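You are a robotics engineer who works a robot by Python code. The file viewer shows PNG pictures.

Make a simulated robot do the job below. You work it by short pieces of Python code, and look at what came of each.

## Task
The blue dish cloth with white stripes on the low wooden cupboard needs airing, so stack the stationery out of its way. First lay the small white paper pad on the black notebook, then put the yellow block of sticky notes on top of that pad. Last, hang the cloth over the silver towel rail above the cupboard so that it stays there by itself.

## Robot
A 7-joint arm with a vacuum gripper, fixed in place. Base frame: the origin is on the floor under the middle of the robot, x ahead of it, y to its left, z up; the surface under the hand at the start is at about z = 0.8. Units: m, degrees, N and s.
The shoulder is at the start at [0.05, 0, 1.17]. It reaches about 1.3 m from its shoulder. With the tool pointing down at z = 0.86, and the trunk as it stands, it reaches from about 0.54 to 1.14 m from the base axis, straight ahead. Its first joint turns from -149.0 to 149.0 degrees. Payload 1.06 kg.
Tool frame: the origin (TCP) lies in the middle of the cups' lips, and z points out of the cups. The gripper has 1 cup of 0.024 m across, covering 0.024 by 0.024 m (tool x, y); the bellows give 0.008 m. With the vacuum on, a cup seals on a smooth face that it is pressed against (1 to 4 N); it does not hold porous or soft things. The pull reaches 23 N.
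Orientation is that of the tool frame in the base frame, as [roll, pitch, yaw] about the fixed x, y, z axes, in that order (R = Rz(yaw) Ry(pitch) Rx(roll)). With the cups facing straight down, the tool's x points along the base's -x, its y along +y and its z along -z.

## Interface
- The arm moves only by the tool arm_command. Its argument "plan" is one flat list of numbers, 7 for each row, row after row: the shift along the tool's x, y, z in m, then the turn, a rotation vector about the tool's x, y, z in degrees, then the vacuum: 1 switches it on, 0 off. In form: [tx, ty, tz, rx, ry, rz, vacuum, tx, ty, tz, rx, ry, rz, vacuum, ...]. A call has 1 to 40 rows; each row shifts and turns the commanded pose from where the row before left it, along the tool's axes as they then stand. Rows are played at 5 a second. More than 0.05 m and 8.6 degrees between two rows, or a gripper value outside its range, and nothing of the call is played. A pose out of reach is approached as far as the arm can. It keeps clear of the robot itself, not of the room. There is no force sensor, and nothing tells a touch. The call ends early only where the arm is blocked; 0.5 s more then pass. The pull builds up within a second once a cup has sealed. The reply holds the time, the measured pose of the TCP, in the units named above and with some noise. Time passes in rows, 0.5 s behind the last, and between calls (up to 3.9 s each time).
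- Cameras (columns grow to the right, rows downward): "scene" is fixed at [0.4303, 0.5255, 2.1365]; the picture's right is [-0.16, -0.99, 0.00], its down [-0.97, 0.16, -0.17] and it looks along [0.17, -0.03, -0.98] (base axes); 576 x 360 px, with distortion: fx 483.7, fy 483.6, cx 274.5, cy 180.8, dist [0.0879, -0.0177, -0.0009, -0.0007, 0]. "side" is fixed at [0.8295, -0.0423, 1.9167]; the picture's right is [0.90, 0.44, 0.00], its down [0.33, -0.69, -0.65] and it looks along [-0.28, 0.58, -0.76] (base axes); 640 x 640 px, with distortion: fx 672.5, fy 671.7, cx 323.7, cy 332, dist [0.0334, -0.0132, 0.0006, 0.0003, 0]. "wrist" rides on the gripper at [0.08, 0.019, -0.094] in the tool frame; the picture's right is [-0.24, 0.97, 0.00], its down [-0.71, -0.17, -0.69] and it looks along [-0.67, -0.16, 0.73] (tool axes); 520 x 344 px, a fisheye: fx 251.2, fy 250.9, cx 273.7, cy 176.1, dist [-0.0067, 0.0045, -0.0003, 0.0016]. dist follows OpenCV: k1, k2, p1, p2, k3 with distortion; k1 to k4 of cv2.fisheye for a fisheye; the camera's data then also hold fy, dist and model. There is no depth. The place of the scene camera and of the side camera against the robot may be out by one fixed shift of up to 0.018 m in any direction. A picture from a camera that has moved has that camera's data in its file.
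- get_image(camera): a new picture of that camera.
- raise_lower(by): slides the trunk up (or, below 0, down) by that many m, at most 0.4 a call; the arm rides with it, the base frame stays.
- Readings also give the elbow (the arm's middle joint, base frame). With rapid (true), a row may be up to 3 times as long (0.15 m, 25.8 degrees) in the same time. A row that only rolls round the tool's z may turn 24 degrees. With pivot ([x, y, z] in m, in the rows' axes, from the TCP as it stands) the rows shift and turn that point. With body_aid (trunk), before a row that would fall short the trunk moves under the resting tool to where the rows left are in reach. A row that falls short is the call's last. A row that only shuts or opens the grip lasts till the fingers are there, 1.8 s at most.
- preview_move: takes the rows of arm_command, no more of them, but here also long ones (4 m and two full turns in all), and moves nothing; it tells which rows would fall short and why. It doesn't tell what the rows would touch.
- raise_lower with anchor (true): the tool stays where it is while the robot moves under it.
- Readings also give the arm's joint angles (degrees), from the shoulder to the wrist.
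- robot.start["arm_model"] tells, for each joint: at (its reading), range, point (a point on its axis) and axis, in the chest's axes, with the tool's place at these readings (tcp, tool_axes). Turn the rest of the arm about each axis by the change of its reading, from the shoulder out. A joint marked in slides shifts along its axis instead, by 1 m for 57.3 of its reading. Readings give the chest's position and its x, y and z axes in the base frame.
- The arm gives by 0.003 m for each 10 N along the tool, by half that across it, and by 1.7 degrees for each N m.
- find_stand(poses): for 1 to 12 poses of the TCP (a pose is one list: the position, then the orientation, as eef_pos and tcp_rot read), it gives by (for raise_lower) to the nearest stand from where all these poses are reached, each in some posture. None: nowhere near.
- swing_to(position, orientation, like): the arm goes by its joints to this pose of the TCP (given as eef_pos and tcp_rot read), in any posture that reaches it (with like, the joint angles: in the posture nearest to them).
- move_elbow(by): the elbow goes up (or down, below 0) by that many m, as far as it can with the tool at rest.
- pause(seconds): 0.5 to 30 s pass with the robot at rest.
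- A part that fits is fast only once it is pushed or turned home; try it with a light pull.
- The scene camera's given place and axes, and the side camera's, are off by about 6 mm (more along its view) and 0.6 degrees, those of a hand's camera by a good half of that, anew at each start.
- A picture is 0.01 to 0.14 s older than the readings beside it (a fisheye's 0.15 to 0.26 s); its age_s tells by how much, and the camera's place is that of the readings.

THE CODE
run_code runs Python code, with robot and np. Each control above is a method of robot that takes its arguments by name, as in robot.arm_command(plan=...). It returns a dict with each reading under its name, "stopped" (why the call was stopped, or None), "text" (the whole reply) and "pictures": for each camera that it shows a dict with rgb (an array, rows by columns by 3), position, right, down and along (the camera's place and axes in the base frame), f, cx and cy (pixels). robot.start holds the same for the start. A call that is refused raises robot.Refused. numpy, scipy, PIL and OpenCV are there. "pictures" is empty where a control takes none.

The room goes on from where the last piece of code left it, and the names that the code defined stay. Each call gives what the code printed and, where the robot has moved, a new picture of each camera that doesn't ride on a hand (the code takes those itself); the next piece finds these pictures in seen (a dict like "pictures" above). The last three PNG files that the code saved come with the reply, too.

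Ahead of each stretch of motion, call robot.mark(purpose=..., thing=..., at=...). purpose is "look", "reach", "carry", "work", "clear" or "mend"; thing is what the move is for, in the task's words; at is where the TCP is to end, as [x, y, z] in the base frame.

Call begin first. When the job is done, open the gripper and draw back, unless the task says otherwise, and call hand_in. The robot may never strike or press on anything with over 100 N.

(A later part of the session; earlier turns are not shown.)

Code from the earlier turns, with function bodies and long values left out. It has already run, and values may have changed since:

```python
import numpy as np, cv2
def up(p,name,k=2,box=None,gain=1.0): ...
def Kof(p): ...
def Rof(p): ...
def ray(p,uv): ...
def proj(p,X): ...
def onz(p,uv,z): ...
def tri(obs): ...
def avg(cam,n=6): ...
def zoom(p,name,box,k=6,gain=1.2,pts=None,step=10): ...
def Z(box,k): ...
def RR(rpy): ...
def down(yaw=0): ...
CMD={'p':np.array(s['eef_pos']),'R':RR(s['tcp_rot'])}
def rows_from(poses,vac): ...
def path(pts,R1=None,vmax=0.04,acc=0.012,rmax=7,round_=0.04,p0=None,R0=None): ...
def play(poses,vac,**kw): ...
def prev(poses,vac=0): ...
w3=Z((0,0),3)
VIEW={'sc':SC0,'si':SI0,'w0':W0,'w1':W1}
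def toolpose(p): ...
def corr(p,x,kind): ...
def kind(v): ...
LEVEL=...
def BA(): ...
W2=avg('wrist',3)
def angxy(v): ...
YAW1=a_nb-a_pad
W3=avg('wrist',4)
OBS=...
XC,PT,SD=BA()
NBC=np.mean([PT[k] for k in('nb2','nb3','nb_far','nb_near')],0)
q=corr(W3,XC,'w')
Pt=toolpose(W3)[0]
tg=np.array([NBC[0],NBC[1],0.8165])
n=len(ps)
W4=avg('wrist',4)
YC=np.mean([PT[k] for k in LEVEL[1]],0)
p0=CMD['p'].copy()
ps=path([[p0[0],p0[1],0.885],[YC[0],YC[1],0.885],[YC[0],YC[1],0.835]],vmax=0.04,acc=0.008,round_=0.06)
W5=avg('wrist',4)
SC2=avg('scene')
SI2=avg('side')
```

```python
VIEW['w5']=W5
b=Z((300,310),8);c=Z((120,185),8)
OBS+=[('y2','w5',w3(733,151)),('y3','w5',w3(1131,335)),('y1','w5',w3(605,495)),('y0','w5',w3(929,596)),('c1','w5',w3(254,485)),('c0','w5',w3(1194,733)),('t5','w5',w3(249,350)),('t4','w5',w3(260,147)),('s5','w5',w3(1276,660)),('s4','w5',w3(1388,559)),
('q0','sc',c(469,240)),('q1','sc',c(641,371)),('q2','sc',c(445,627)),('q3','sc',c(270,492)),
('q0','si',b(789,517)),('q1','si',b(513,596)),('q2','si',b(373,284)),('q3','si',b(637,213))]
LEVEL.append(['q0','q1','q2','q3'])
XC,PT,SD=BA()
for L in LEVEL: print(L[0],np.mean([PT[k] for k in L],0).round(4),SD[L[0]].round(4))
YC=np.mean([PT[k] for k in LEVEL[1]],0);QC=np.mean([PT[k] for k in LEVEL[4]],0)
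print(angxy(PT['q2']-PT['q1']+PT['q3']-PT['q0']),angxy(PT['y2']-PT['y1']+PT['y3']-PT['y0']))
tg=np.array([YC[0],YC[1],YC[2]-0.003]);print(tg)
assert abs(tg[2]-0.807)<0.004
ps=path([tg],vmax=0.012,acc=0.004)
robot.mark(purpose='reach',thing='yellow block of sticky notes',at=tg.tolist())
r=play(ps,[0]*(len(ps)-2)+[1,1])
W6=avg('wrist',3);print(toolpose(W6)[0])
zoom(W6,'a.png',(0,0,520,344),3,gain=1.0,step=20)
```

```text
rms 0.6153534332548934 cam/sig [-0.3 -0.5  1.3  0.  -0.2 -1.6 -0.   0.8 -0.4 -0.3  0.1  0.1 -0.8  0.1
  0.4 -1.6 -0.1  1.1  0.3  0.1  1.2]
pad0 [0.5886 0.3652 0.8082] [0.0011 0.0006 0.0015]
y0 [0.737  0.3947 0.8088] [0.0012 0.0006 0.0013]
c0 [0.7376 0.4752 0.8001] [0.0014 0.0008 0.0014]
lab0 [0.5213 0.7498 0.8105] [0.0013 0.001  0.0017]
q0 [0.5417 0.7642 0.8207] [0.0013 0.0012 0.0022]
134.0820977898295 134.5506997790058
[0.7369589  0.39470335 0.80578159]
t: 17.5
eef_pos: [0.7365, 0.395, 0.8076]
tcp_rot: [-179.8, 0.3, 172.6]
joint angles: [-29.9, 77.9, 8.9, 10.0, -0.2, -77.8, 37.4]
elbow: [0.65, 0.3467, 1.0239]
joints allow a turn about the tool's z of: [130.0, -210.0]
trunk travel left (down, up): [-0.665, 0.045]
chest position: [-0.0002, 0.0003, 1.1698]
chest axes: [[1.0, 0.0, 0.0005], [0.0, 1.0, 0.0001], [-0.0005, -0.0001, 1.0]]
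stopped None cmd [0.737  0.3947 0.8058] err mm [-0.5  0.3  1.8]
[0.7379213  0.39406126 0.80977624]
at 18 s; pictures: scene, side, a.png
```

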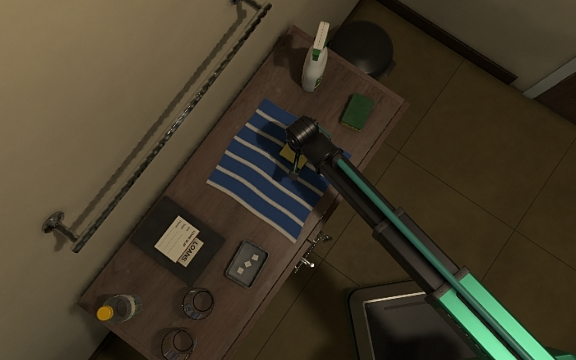

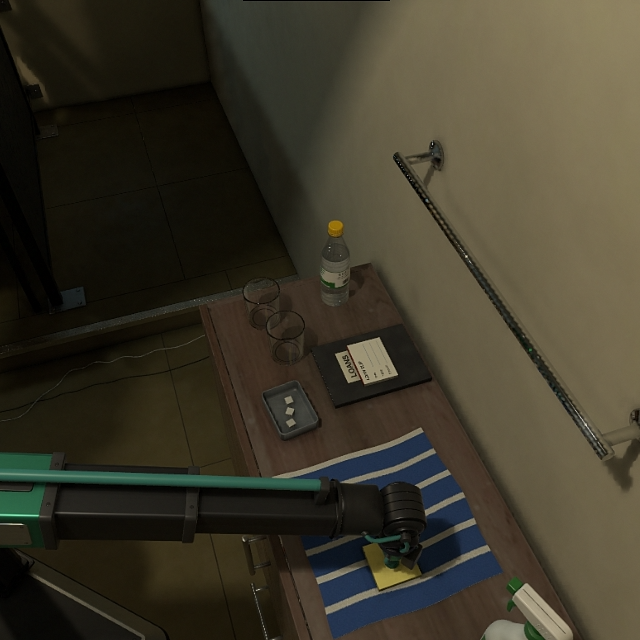

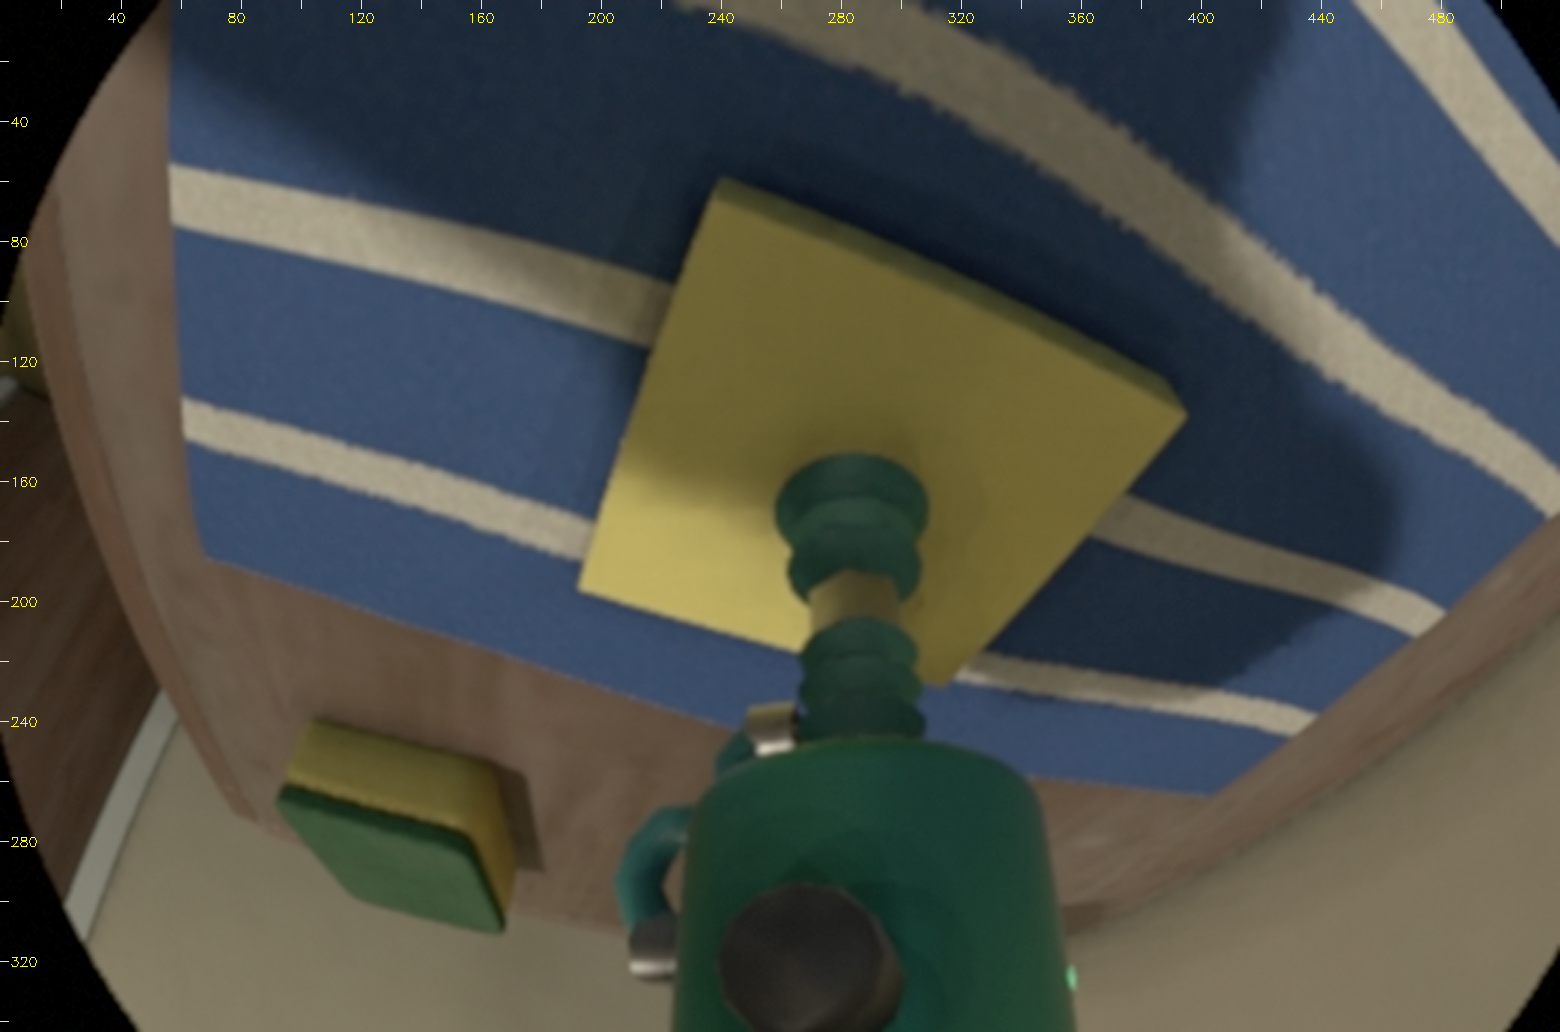

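```python
p0=CMD['p'].copy()
tx,ty=QC[0]-0.001,QC[1]-0.0003
ps=[(p0,CMD['R'])]+path([[p0[0],p0[1],0.89],[tx,ty,0.89],[tx,ty,0.848]],down(YAW1-0.4),vmax=0.04,acc=0.008,round_=0.06)
robot.mark(purpose='carry',thing='yellow block of sticky notes',at=[tx,ty,0.83])
r=play(ps,1)
W7=avg('wrist',4);print(toolpose(W7)[0])
zoom(W7,'a.png',(0,0,520,344),3,gain=1.0,step=20)
```

```text
t: 21.7
eef_pos: [0.5405, 0.7646, 0.8458]
tcp_rot: [-179.8, 0.2, 172.1]
joint angles: [-57.3, 81.8, 12.0, 13.0, -0.3, -81.9, 65.3]
elbow: [0.4864, 0.6816, 1.0546]
joints allow a turn about the tool's z of: [100.0, -230.0]
trunk travel left (down, up): [-0.665, 0.045]
chest position: [0.0003, 0.0006, 1.1697]
chest axes: [[1.0, 0.0, 0.0], [0.0, 1.0, -0.0001], [0.0, 0.0001, 1.0]]
stopped None cmd [0.5407 0.7639 0.848 ] err mm [-0.2  0.7 -2.2]
[0.54266611 0.76447563 0.84717204]
at 22 s; pictures: scene, side, a.png
```

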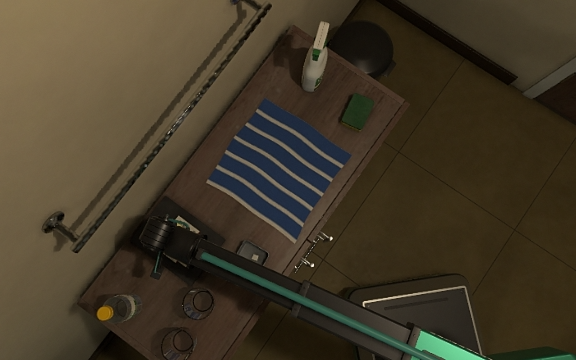

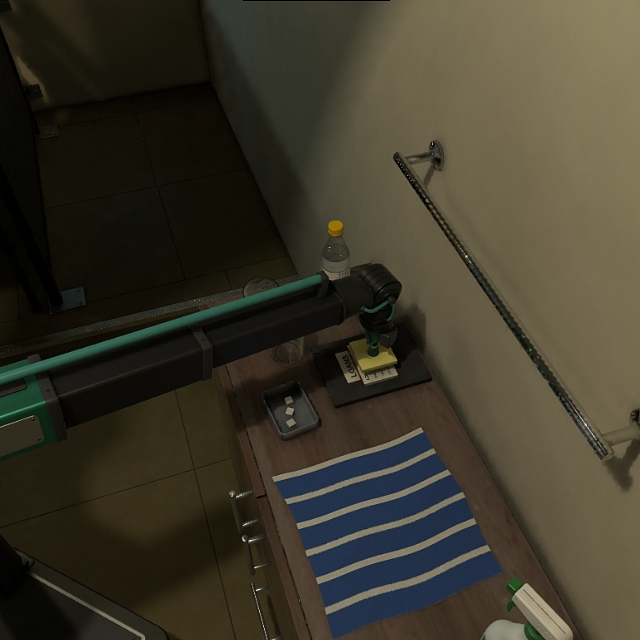

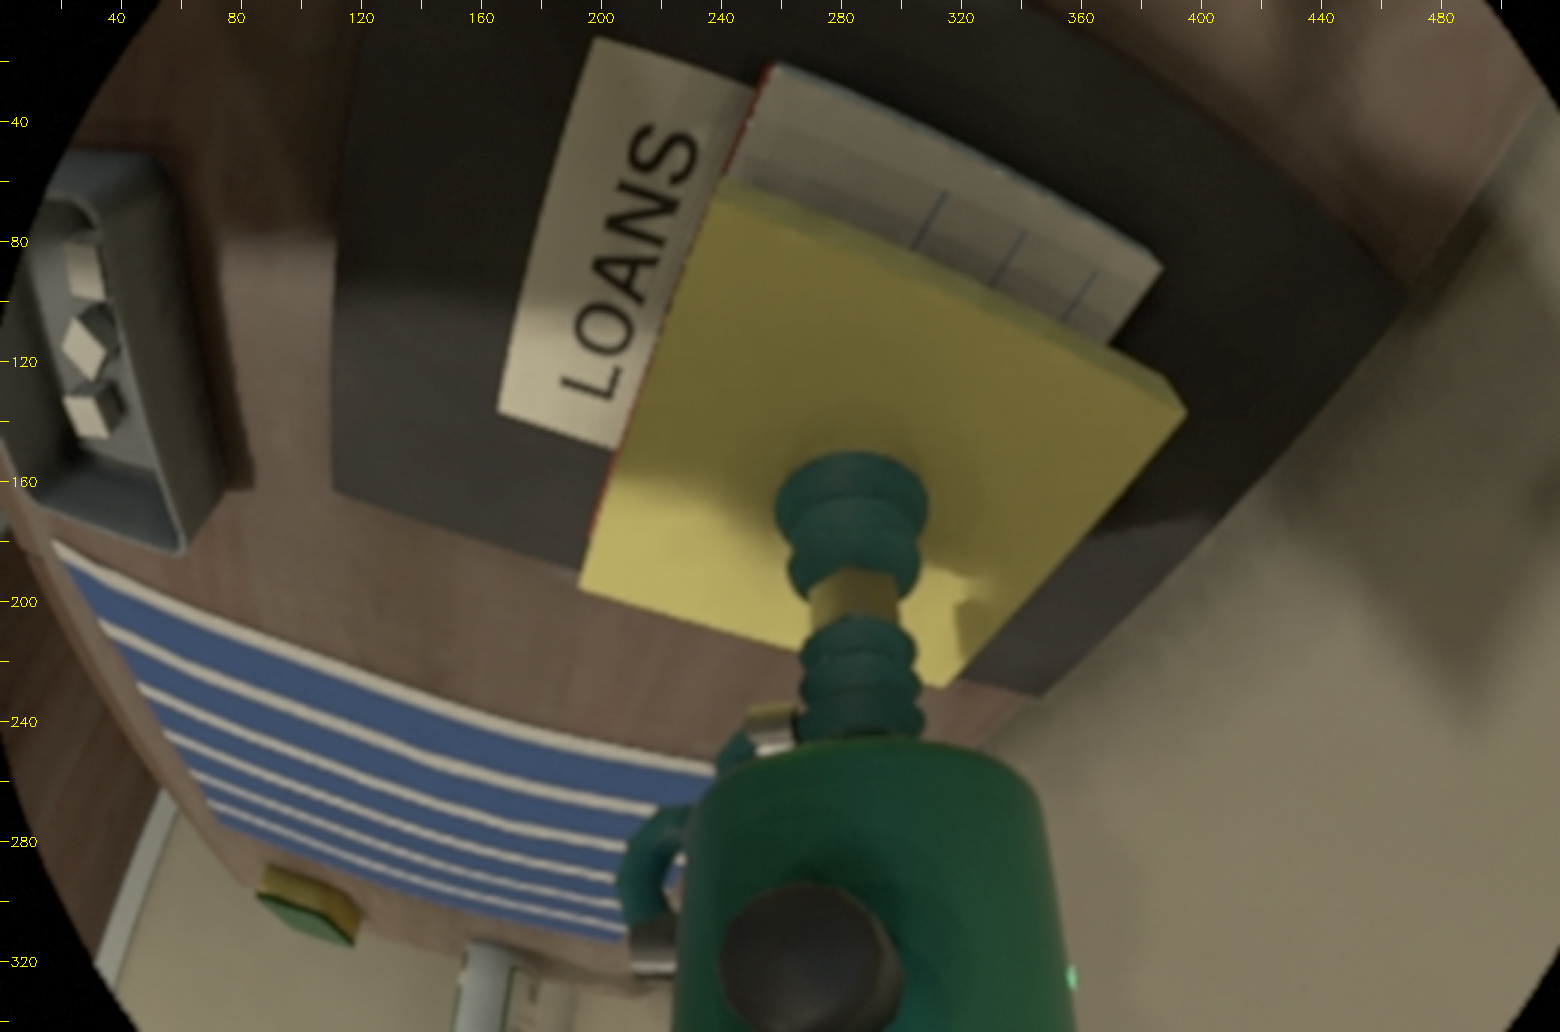

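```python
tg=np.array([tx-0.0005,ty,0.8295])
robot.mark(purpose='carry',thing='yellow block of sticky notes',at=tg.tolist())
ps=path([tg],vmax=0.010,acc=0.004)
n=len(ps);ps+=[ps[-1]]*2
r=play(ps,[1]*(n+1)+[0])
W8=avg('wrist',4);print(toolpose(W8)[0])
zoom(W8,'a.png',(0,0,520,344),3,gain=1.0,step=20)
SC3=avg('scene');SI3=avg('side')
zoom(SC3,'b.png',(0,0,440,360),3,gain=1.4,step=20)
zoom(SI3,'c.png',(150,120,640,640),3,gain=1.4,step=20)
```

```text
t: 23.4
eef_pos: [0.541, 0.7644, 0.8292]
tcp_rot: [179.9, 0.2, 172.1]
joint angles: [-57.3, 80.7, 12.1, 13.1, -0.2, -80.7, 65.3]
elbow: [0.4872, 0.6804, 1.0384]
joints allow a turn about the tool's z of: [100.0, -230.0]
trunk travel left (down, up): [-0.665, 0.045]
chest position: [0.0001, 0.0004, 1.1697]
chest axes: [[1.0, 0.0, 0.0002], [0.0, 1.0, 0.0], [-0.0002, 0.0, 1.0]]
stopped None cmd [0.5402 0.7639 0.8295] err mm [ 0.8  0.5 -0.3]
[0.54202077 0.76313501 0.82820984]
at 23 s; pictures: scene, side, a.png, b.png, c.png
```

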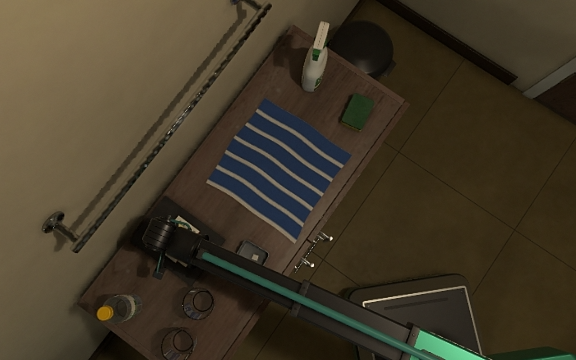

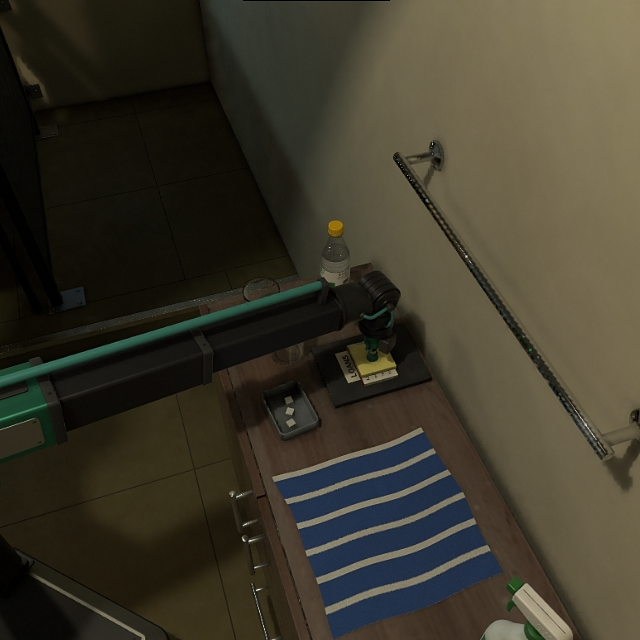

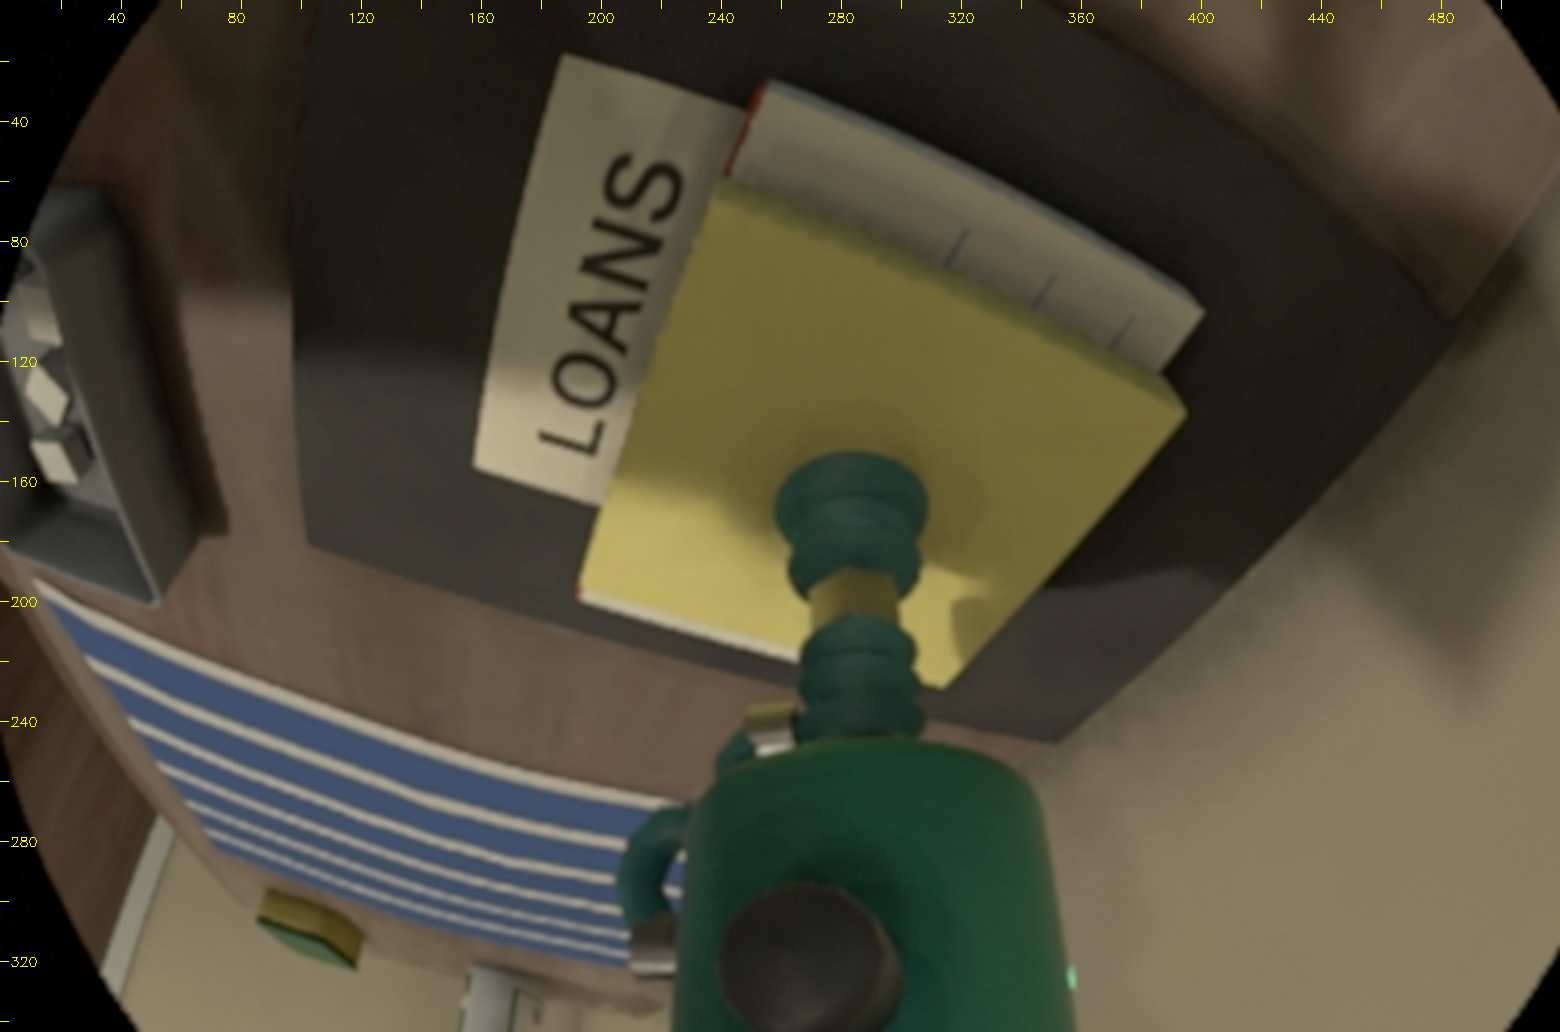

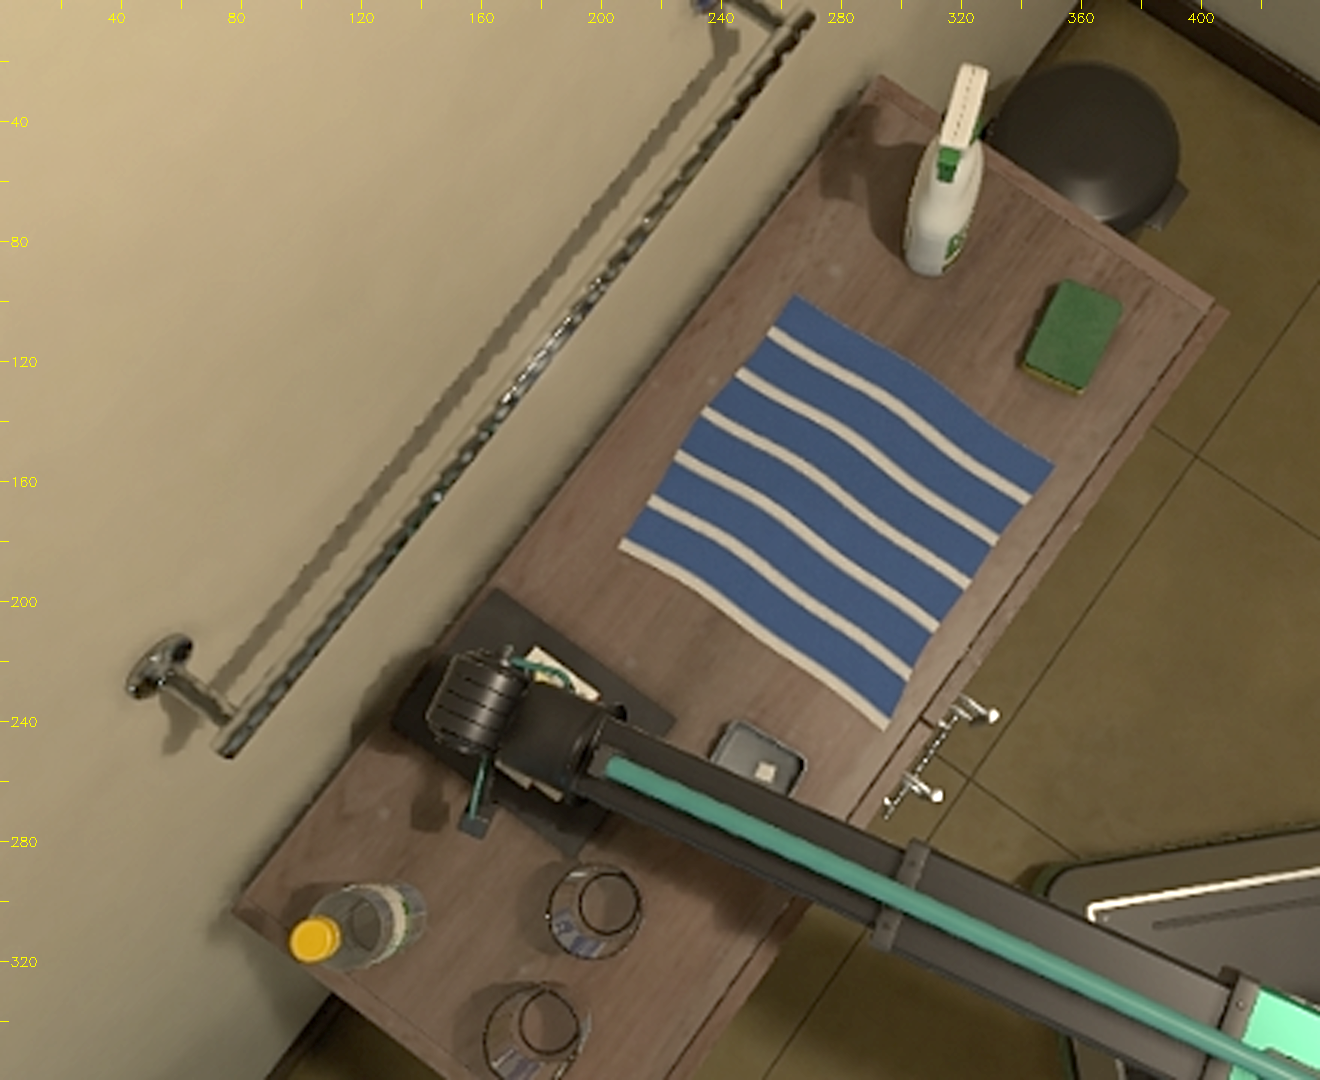

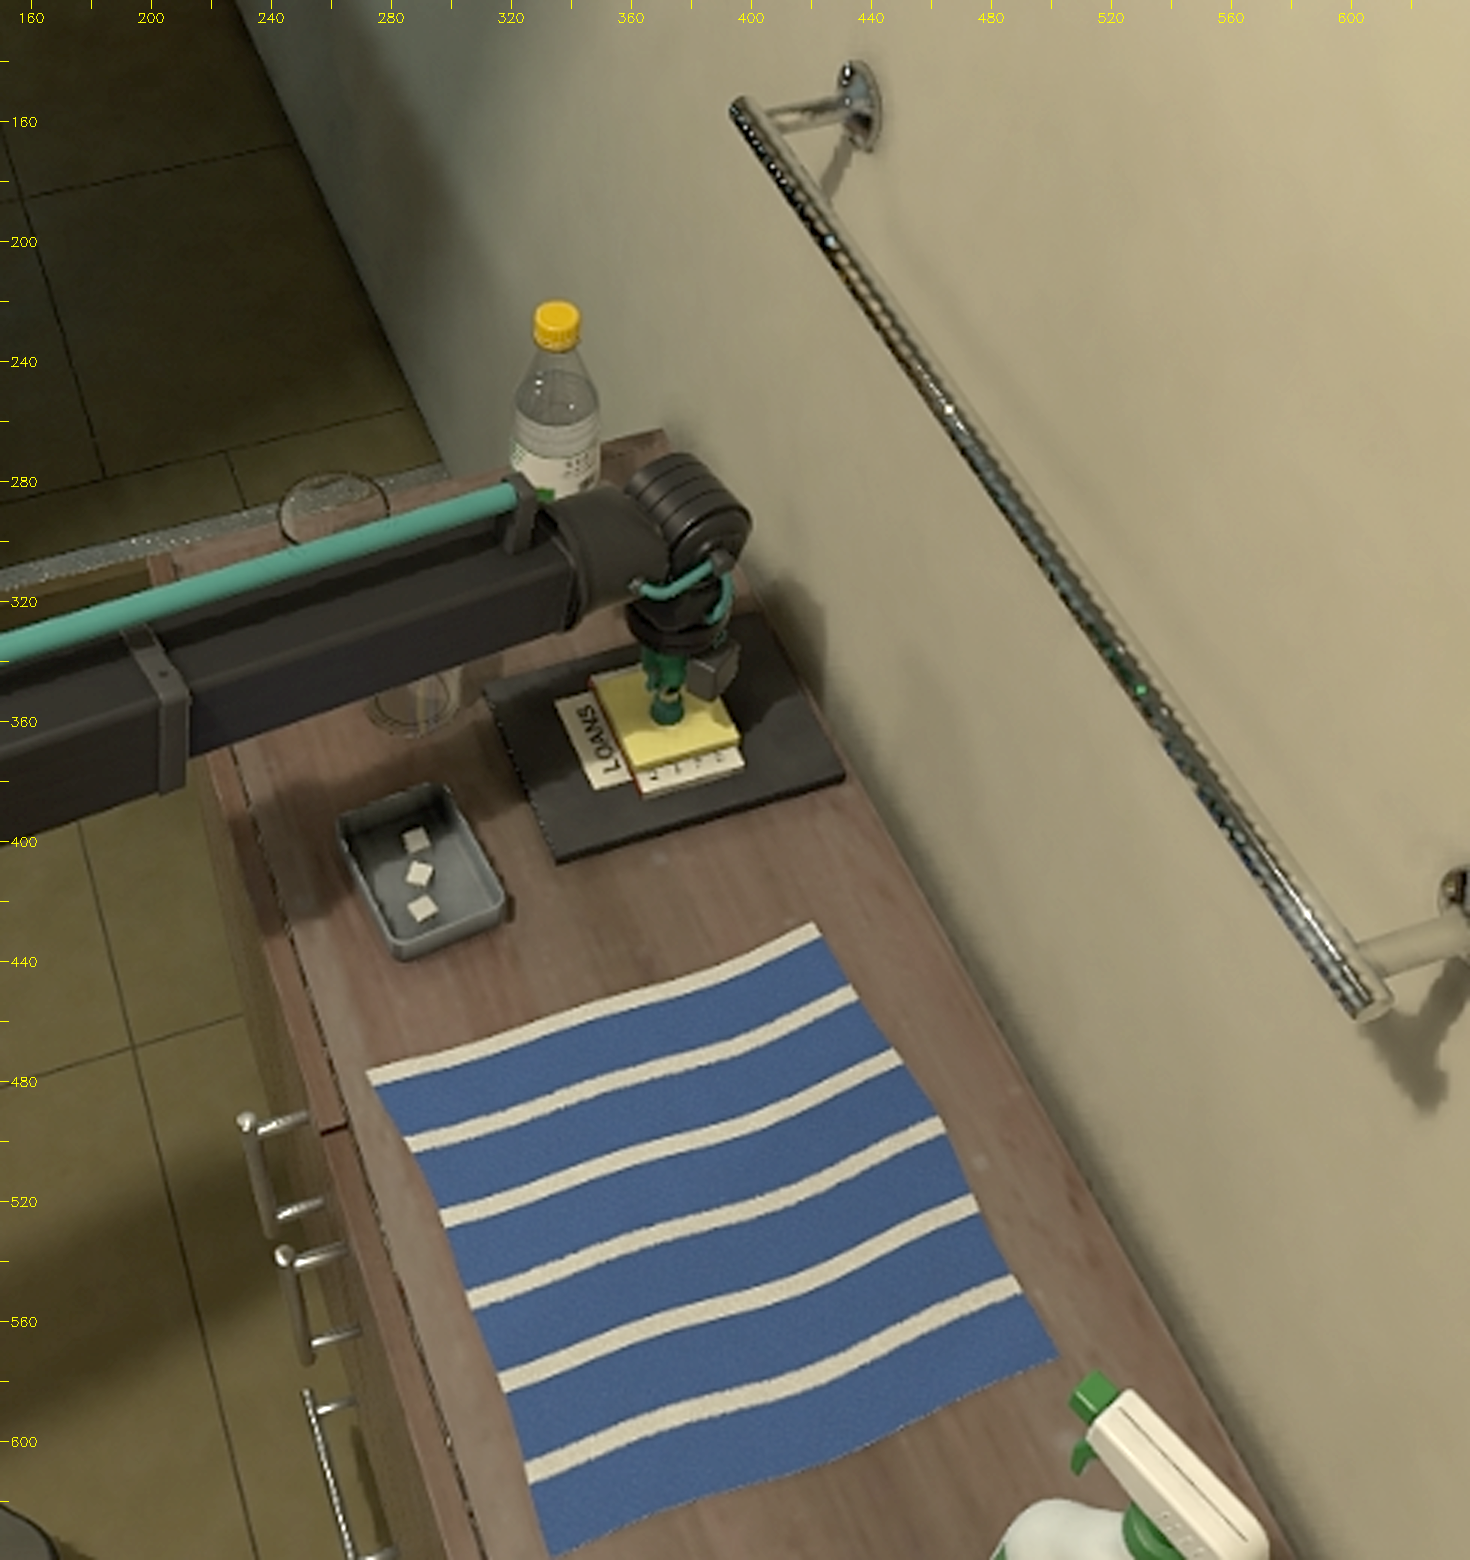

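```python
import time
nv=np.array([1,1,0])/2**.5;uv_=np.array([1,-1,0])/2**.5
def NU(n,u,z): return n*nv+u*uv_+np.array([0,0,z])
def toNU(p): return np.array([p@nv,p@uv_,p[2]])
for k in('c0','c1','c2','c3','rail0','fr','cup_corner'): print(k,toNU(PT[k]).round(4))
tg=NU(0.70,0.17,0.7955);print(tg)
p0=CMD['p'].copy()
ps=path([[p0[0],p0[1],0.89],[tg[0],tg[1],0.89],[tg[0],tg[1],0.80]],vmax=0.04,acc=0.007,round_=0.06)
ps+=[(tg,ps[-1][1])]
n=len(ps);ps+=[ps[-1]]*5
prev(ps)
robot.mark(purpose='reach',thing='blue dish cloth with white stripes',at=tg.tolist())
r=play(ps,[0]*(n-2)+[1]*7)
W9=avg('wrist',4);print(toolpose(W9)[0])
zoom(W9,'a.png',(0,0,520,344),3,gain=1.2,step=20)
SC4=avg('scene');SI4=avg('side')
zoom(SI4,'b.png',(300,310,450,420),8,gain=1.4)
zoom(SC4,'c.png',(120,185,240,295),8,gain=1.4)
```

```text
c0 [0.9716 0.317  0.8002]
c1 [0.6665 0.3242 0.7996]
c2 [0.653  0.0223 0.8   ]
c3 [0.9595 0.0148 0.8006]
rail0 [ 0.9828 -0.254   1.2457]
fr [0.6144 0.5502 0.7941]
cup_corner [ 1.038  -0.4494  0.7969]
[0.6151829  0.37476659 0.7955    ]
25 every row is in reach
t: 28.5
eef_pos: [0.6143, 0.374, 0.7965]
tcp_rot: [179.9, 0.3, 172.1]
joint angles: [-33.5, 75.2, 5.9, 6.8, -0.2, -75.0, 41.5]
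elbow: [0.5333, 0.3186, 1.0186]
joints allow a turn about the tool's z of: [130.0, -210.0]
trunk travel left (down, up): [-0.665, 0.045]
chest position: [-0.0002, 0.0002, 1.1697]
chest axes: [[1.0, 0.0, 0.0005], [0.0, 1.0, 0.0002], [-0.0005, -0.0002, 1.0]]
stopped None cmd [0.6152 0.3748 0.7955] err mm [-0.9 -0.8  1. ]
[0.61540264 0.37489742 0.79900993]
at 31 s; pictures: scene, side, a.png, b.png, c.png
```

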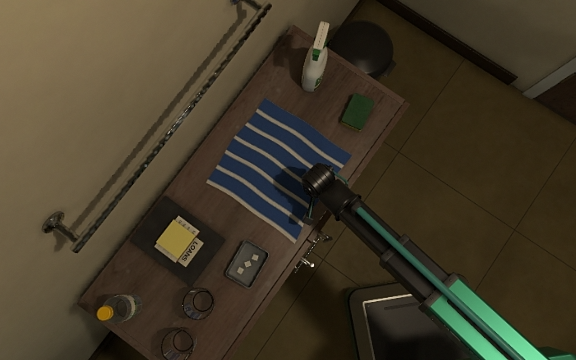

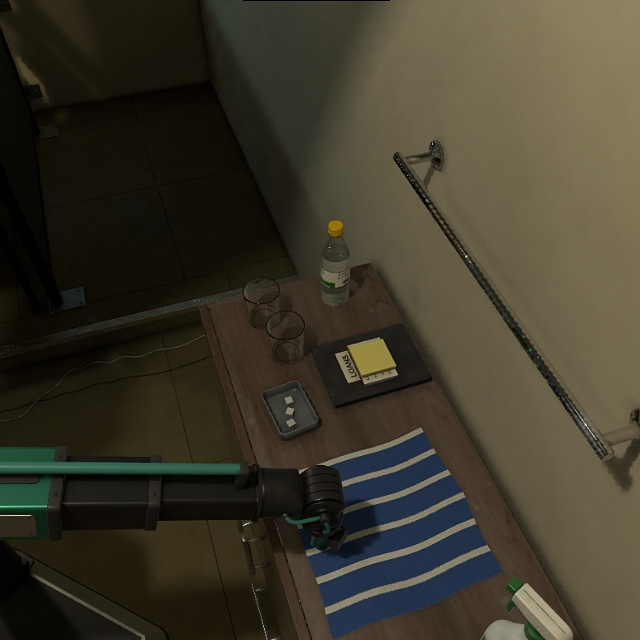

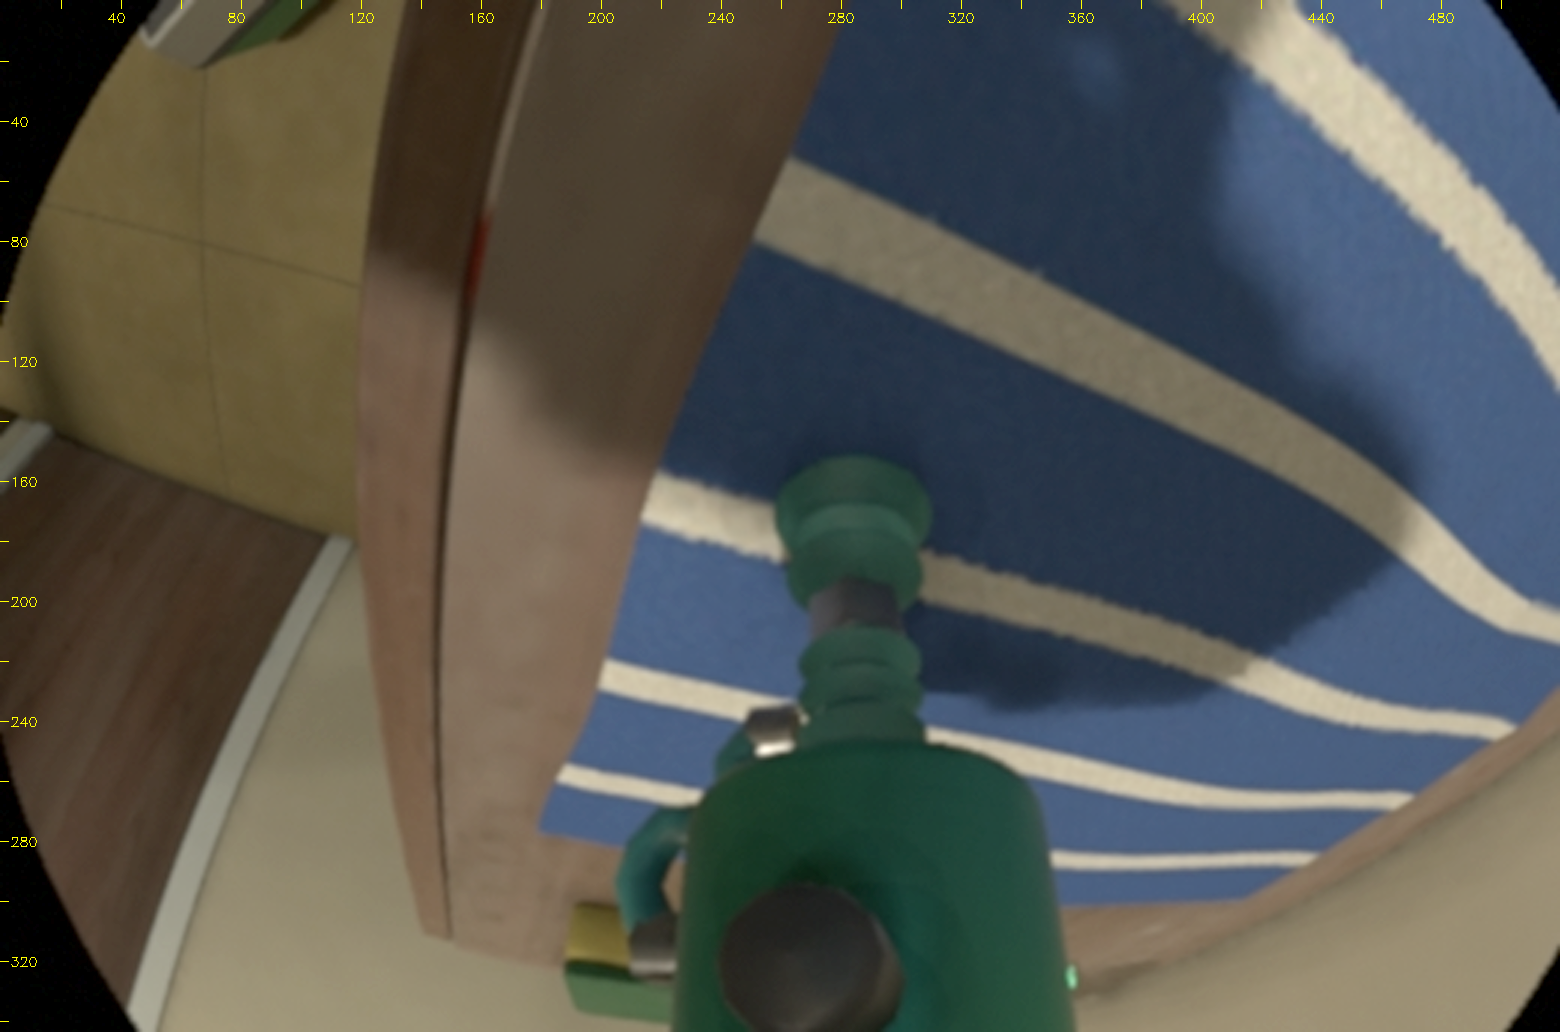

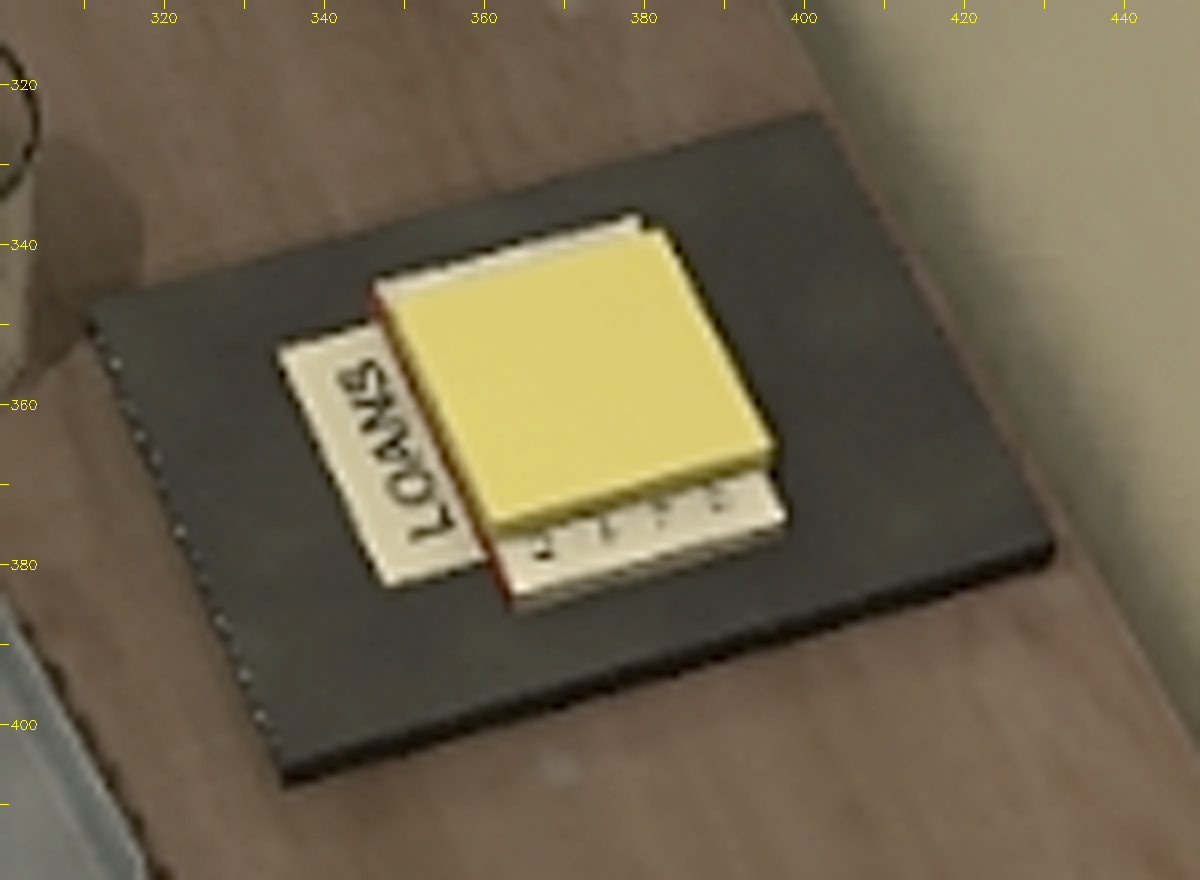

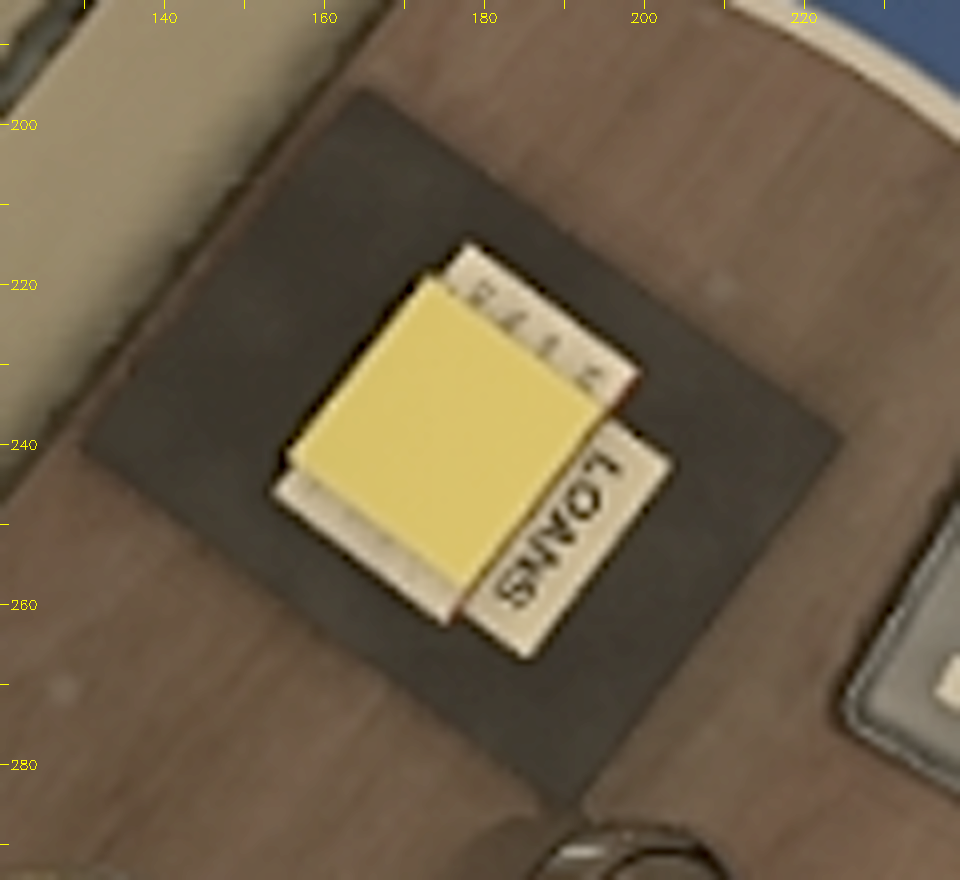

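```python
p1=NU(0.68,0.17,0.7955);p2=NU(0.68,0.17,0.84)
robot.mark(purpose='carry',thing='blue dish cloth with white stripes',at=p2.tolist())
ps=path([p1,p2],vmax=0.008,acc=0.004,round_=0.003)
r=play(ps,1)
W10=avg('wrist',4);print(toolpose(W10)[0])
zoom(W10,'a.png',(0,0,520,344),3,gain=1.2,step=20)
SC5=avg('scene');SI5=avg('side')
zoom(SI5,'b.png',(255,410,515,640),5)
d=np.abs(SI5['rgb'].astype(int)-SI4['rgb'].astype(int)).clip(0,60)*4
zoom(dict(rgb=d.astype(np.uint8)),'c.png',(255,410,515,640),4,gain=1)
```

```text
t: 33.2
eef_pos: [0.6015, 0.3591, 0.8398]
tcp_rot: [-180.0, 0.2, 172.1]
joint angles: [-33.2, 78.2, 5.1, 5.9, -0.2, -78.0, 41.2]
elbow: [0.5183, 0.3076, 1.0526]
joints allow a turn about the tool's z of: [130.0, -210.0]
trunk travel left (down, up): [-0.665, 0.045]
chest position: [0.0002, 0.0005, 1.1697]
chest axes: [[1.0, 0.0, 0.0001], [0.0, 1.0, 0.0], [-0.0001, 0.0, 1.0]]
stopped None cmd [0.601  0.3606 0.84  ] err mm [ 0.5 -1.5 -0.2]
[0.60089586 0.36123595 0.83968536]
at 33 s; pictures: scene, side, a.png, b.png, c.png
```

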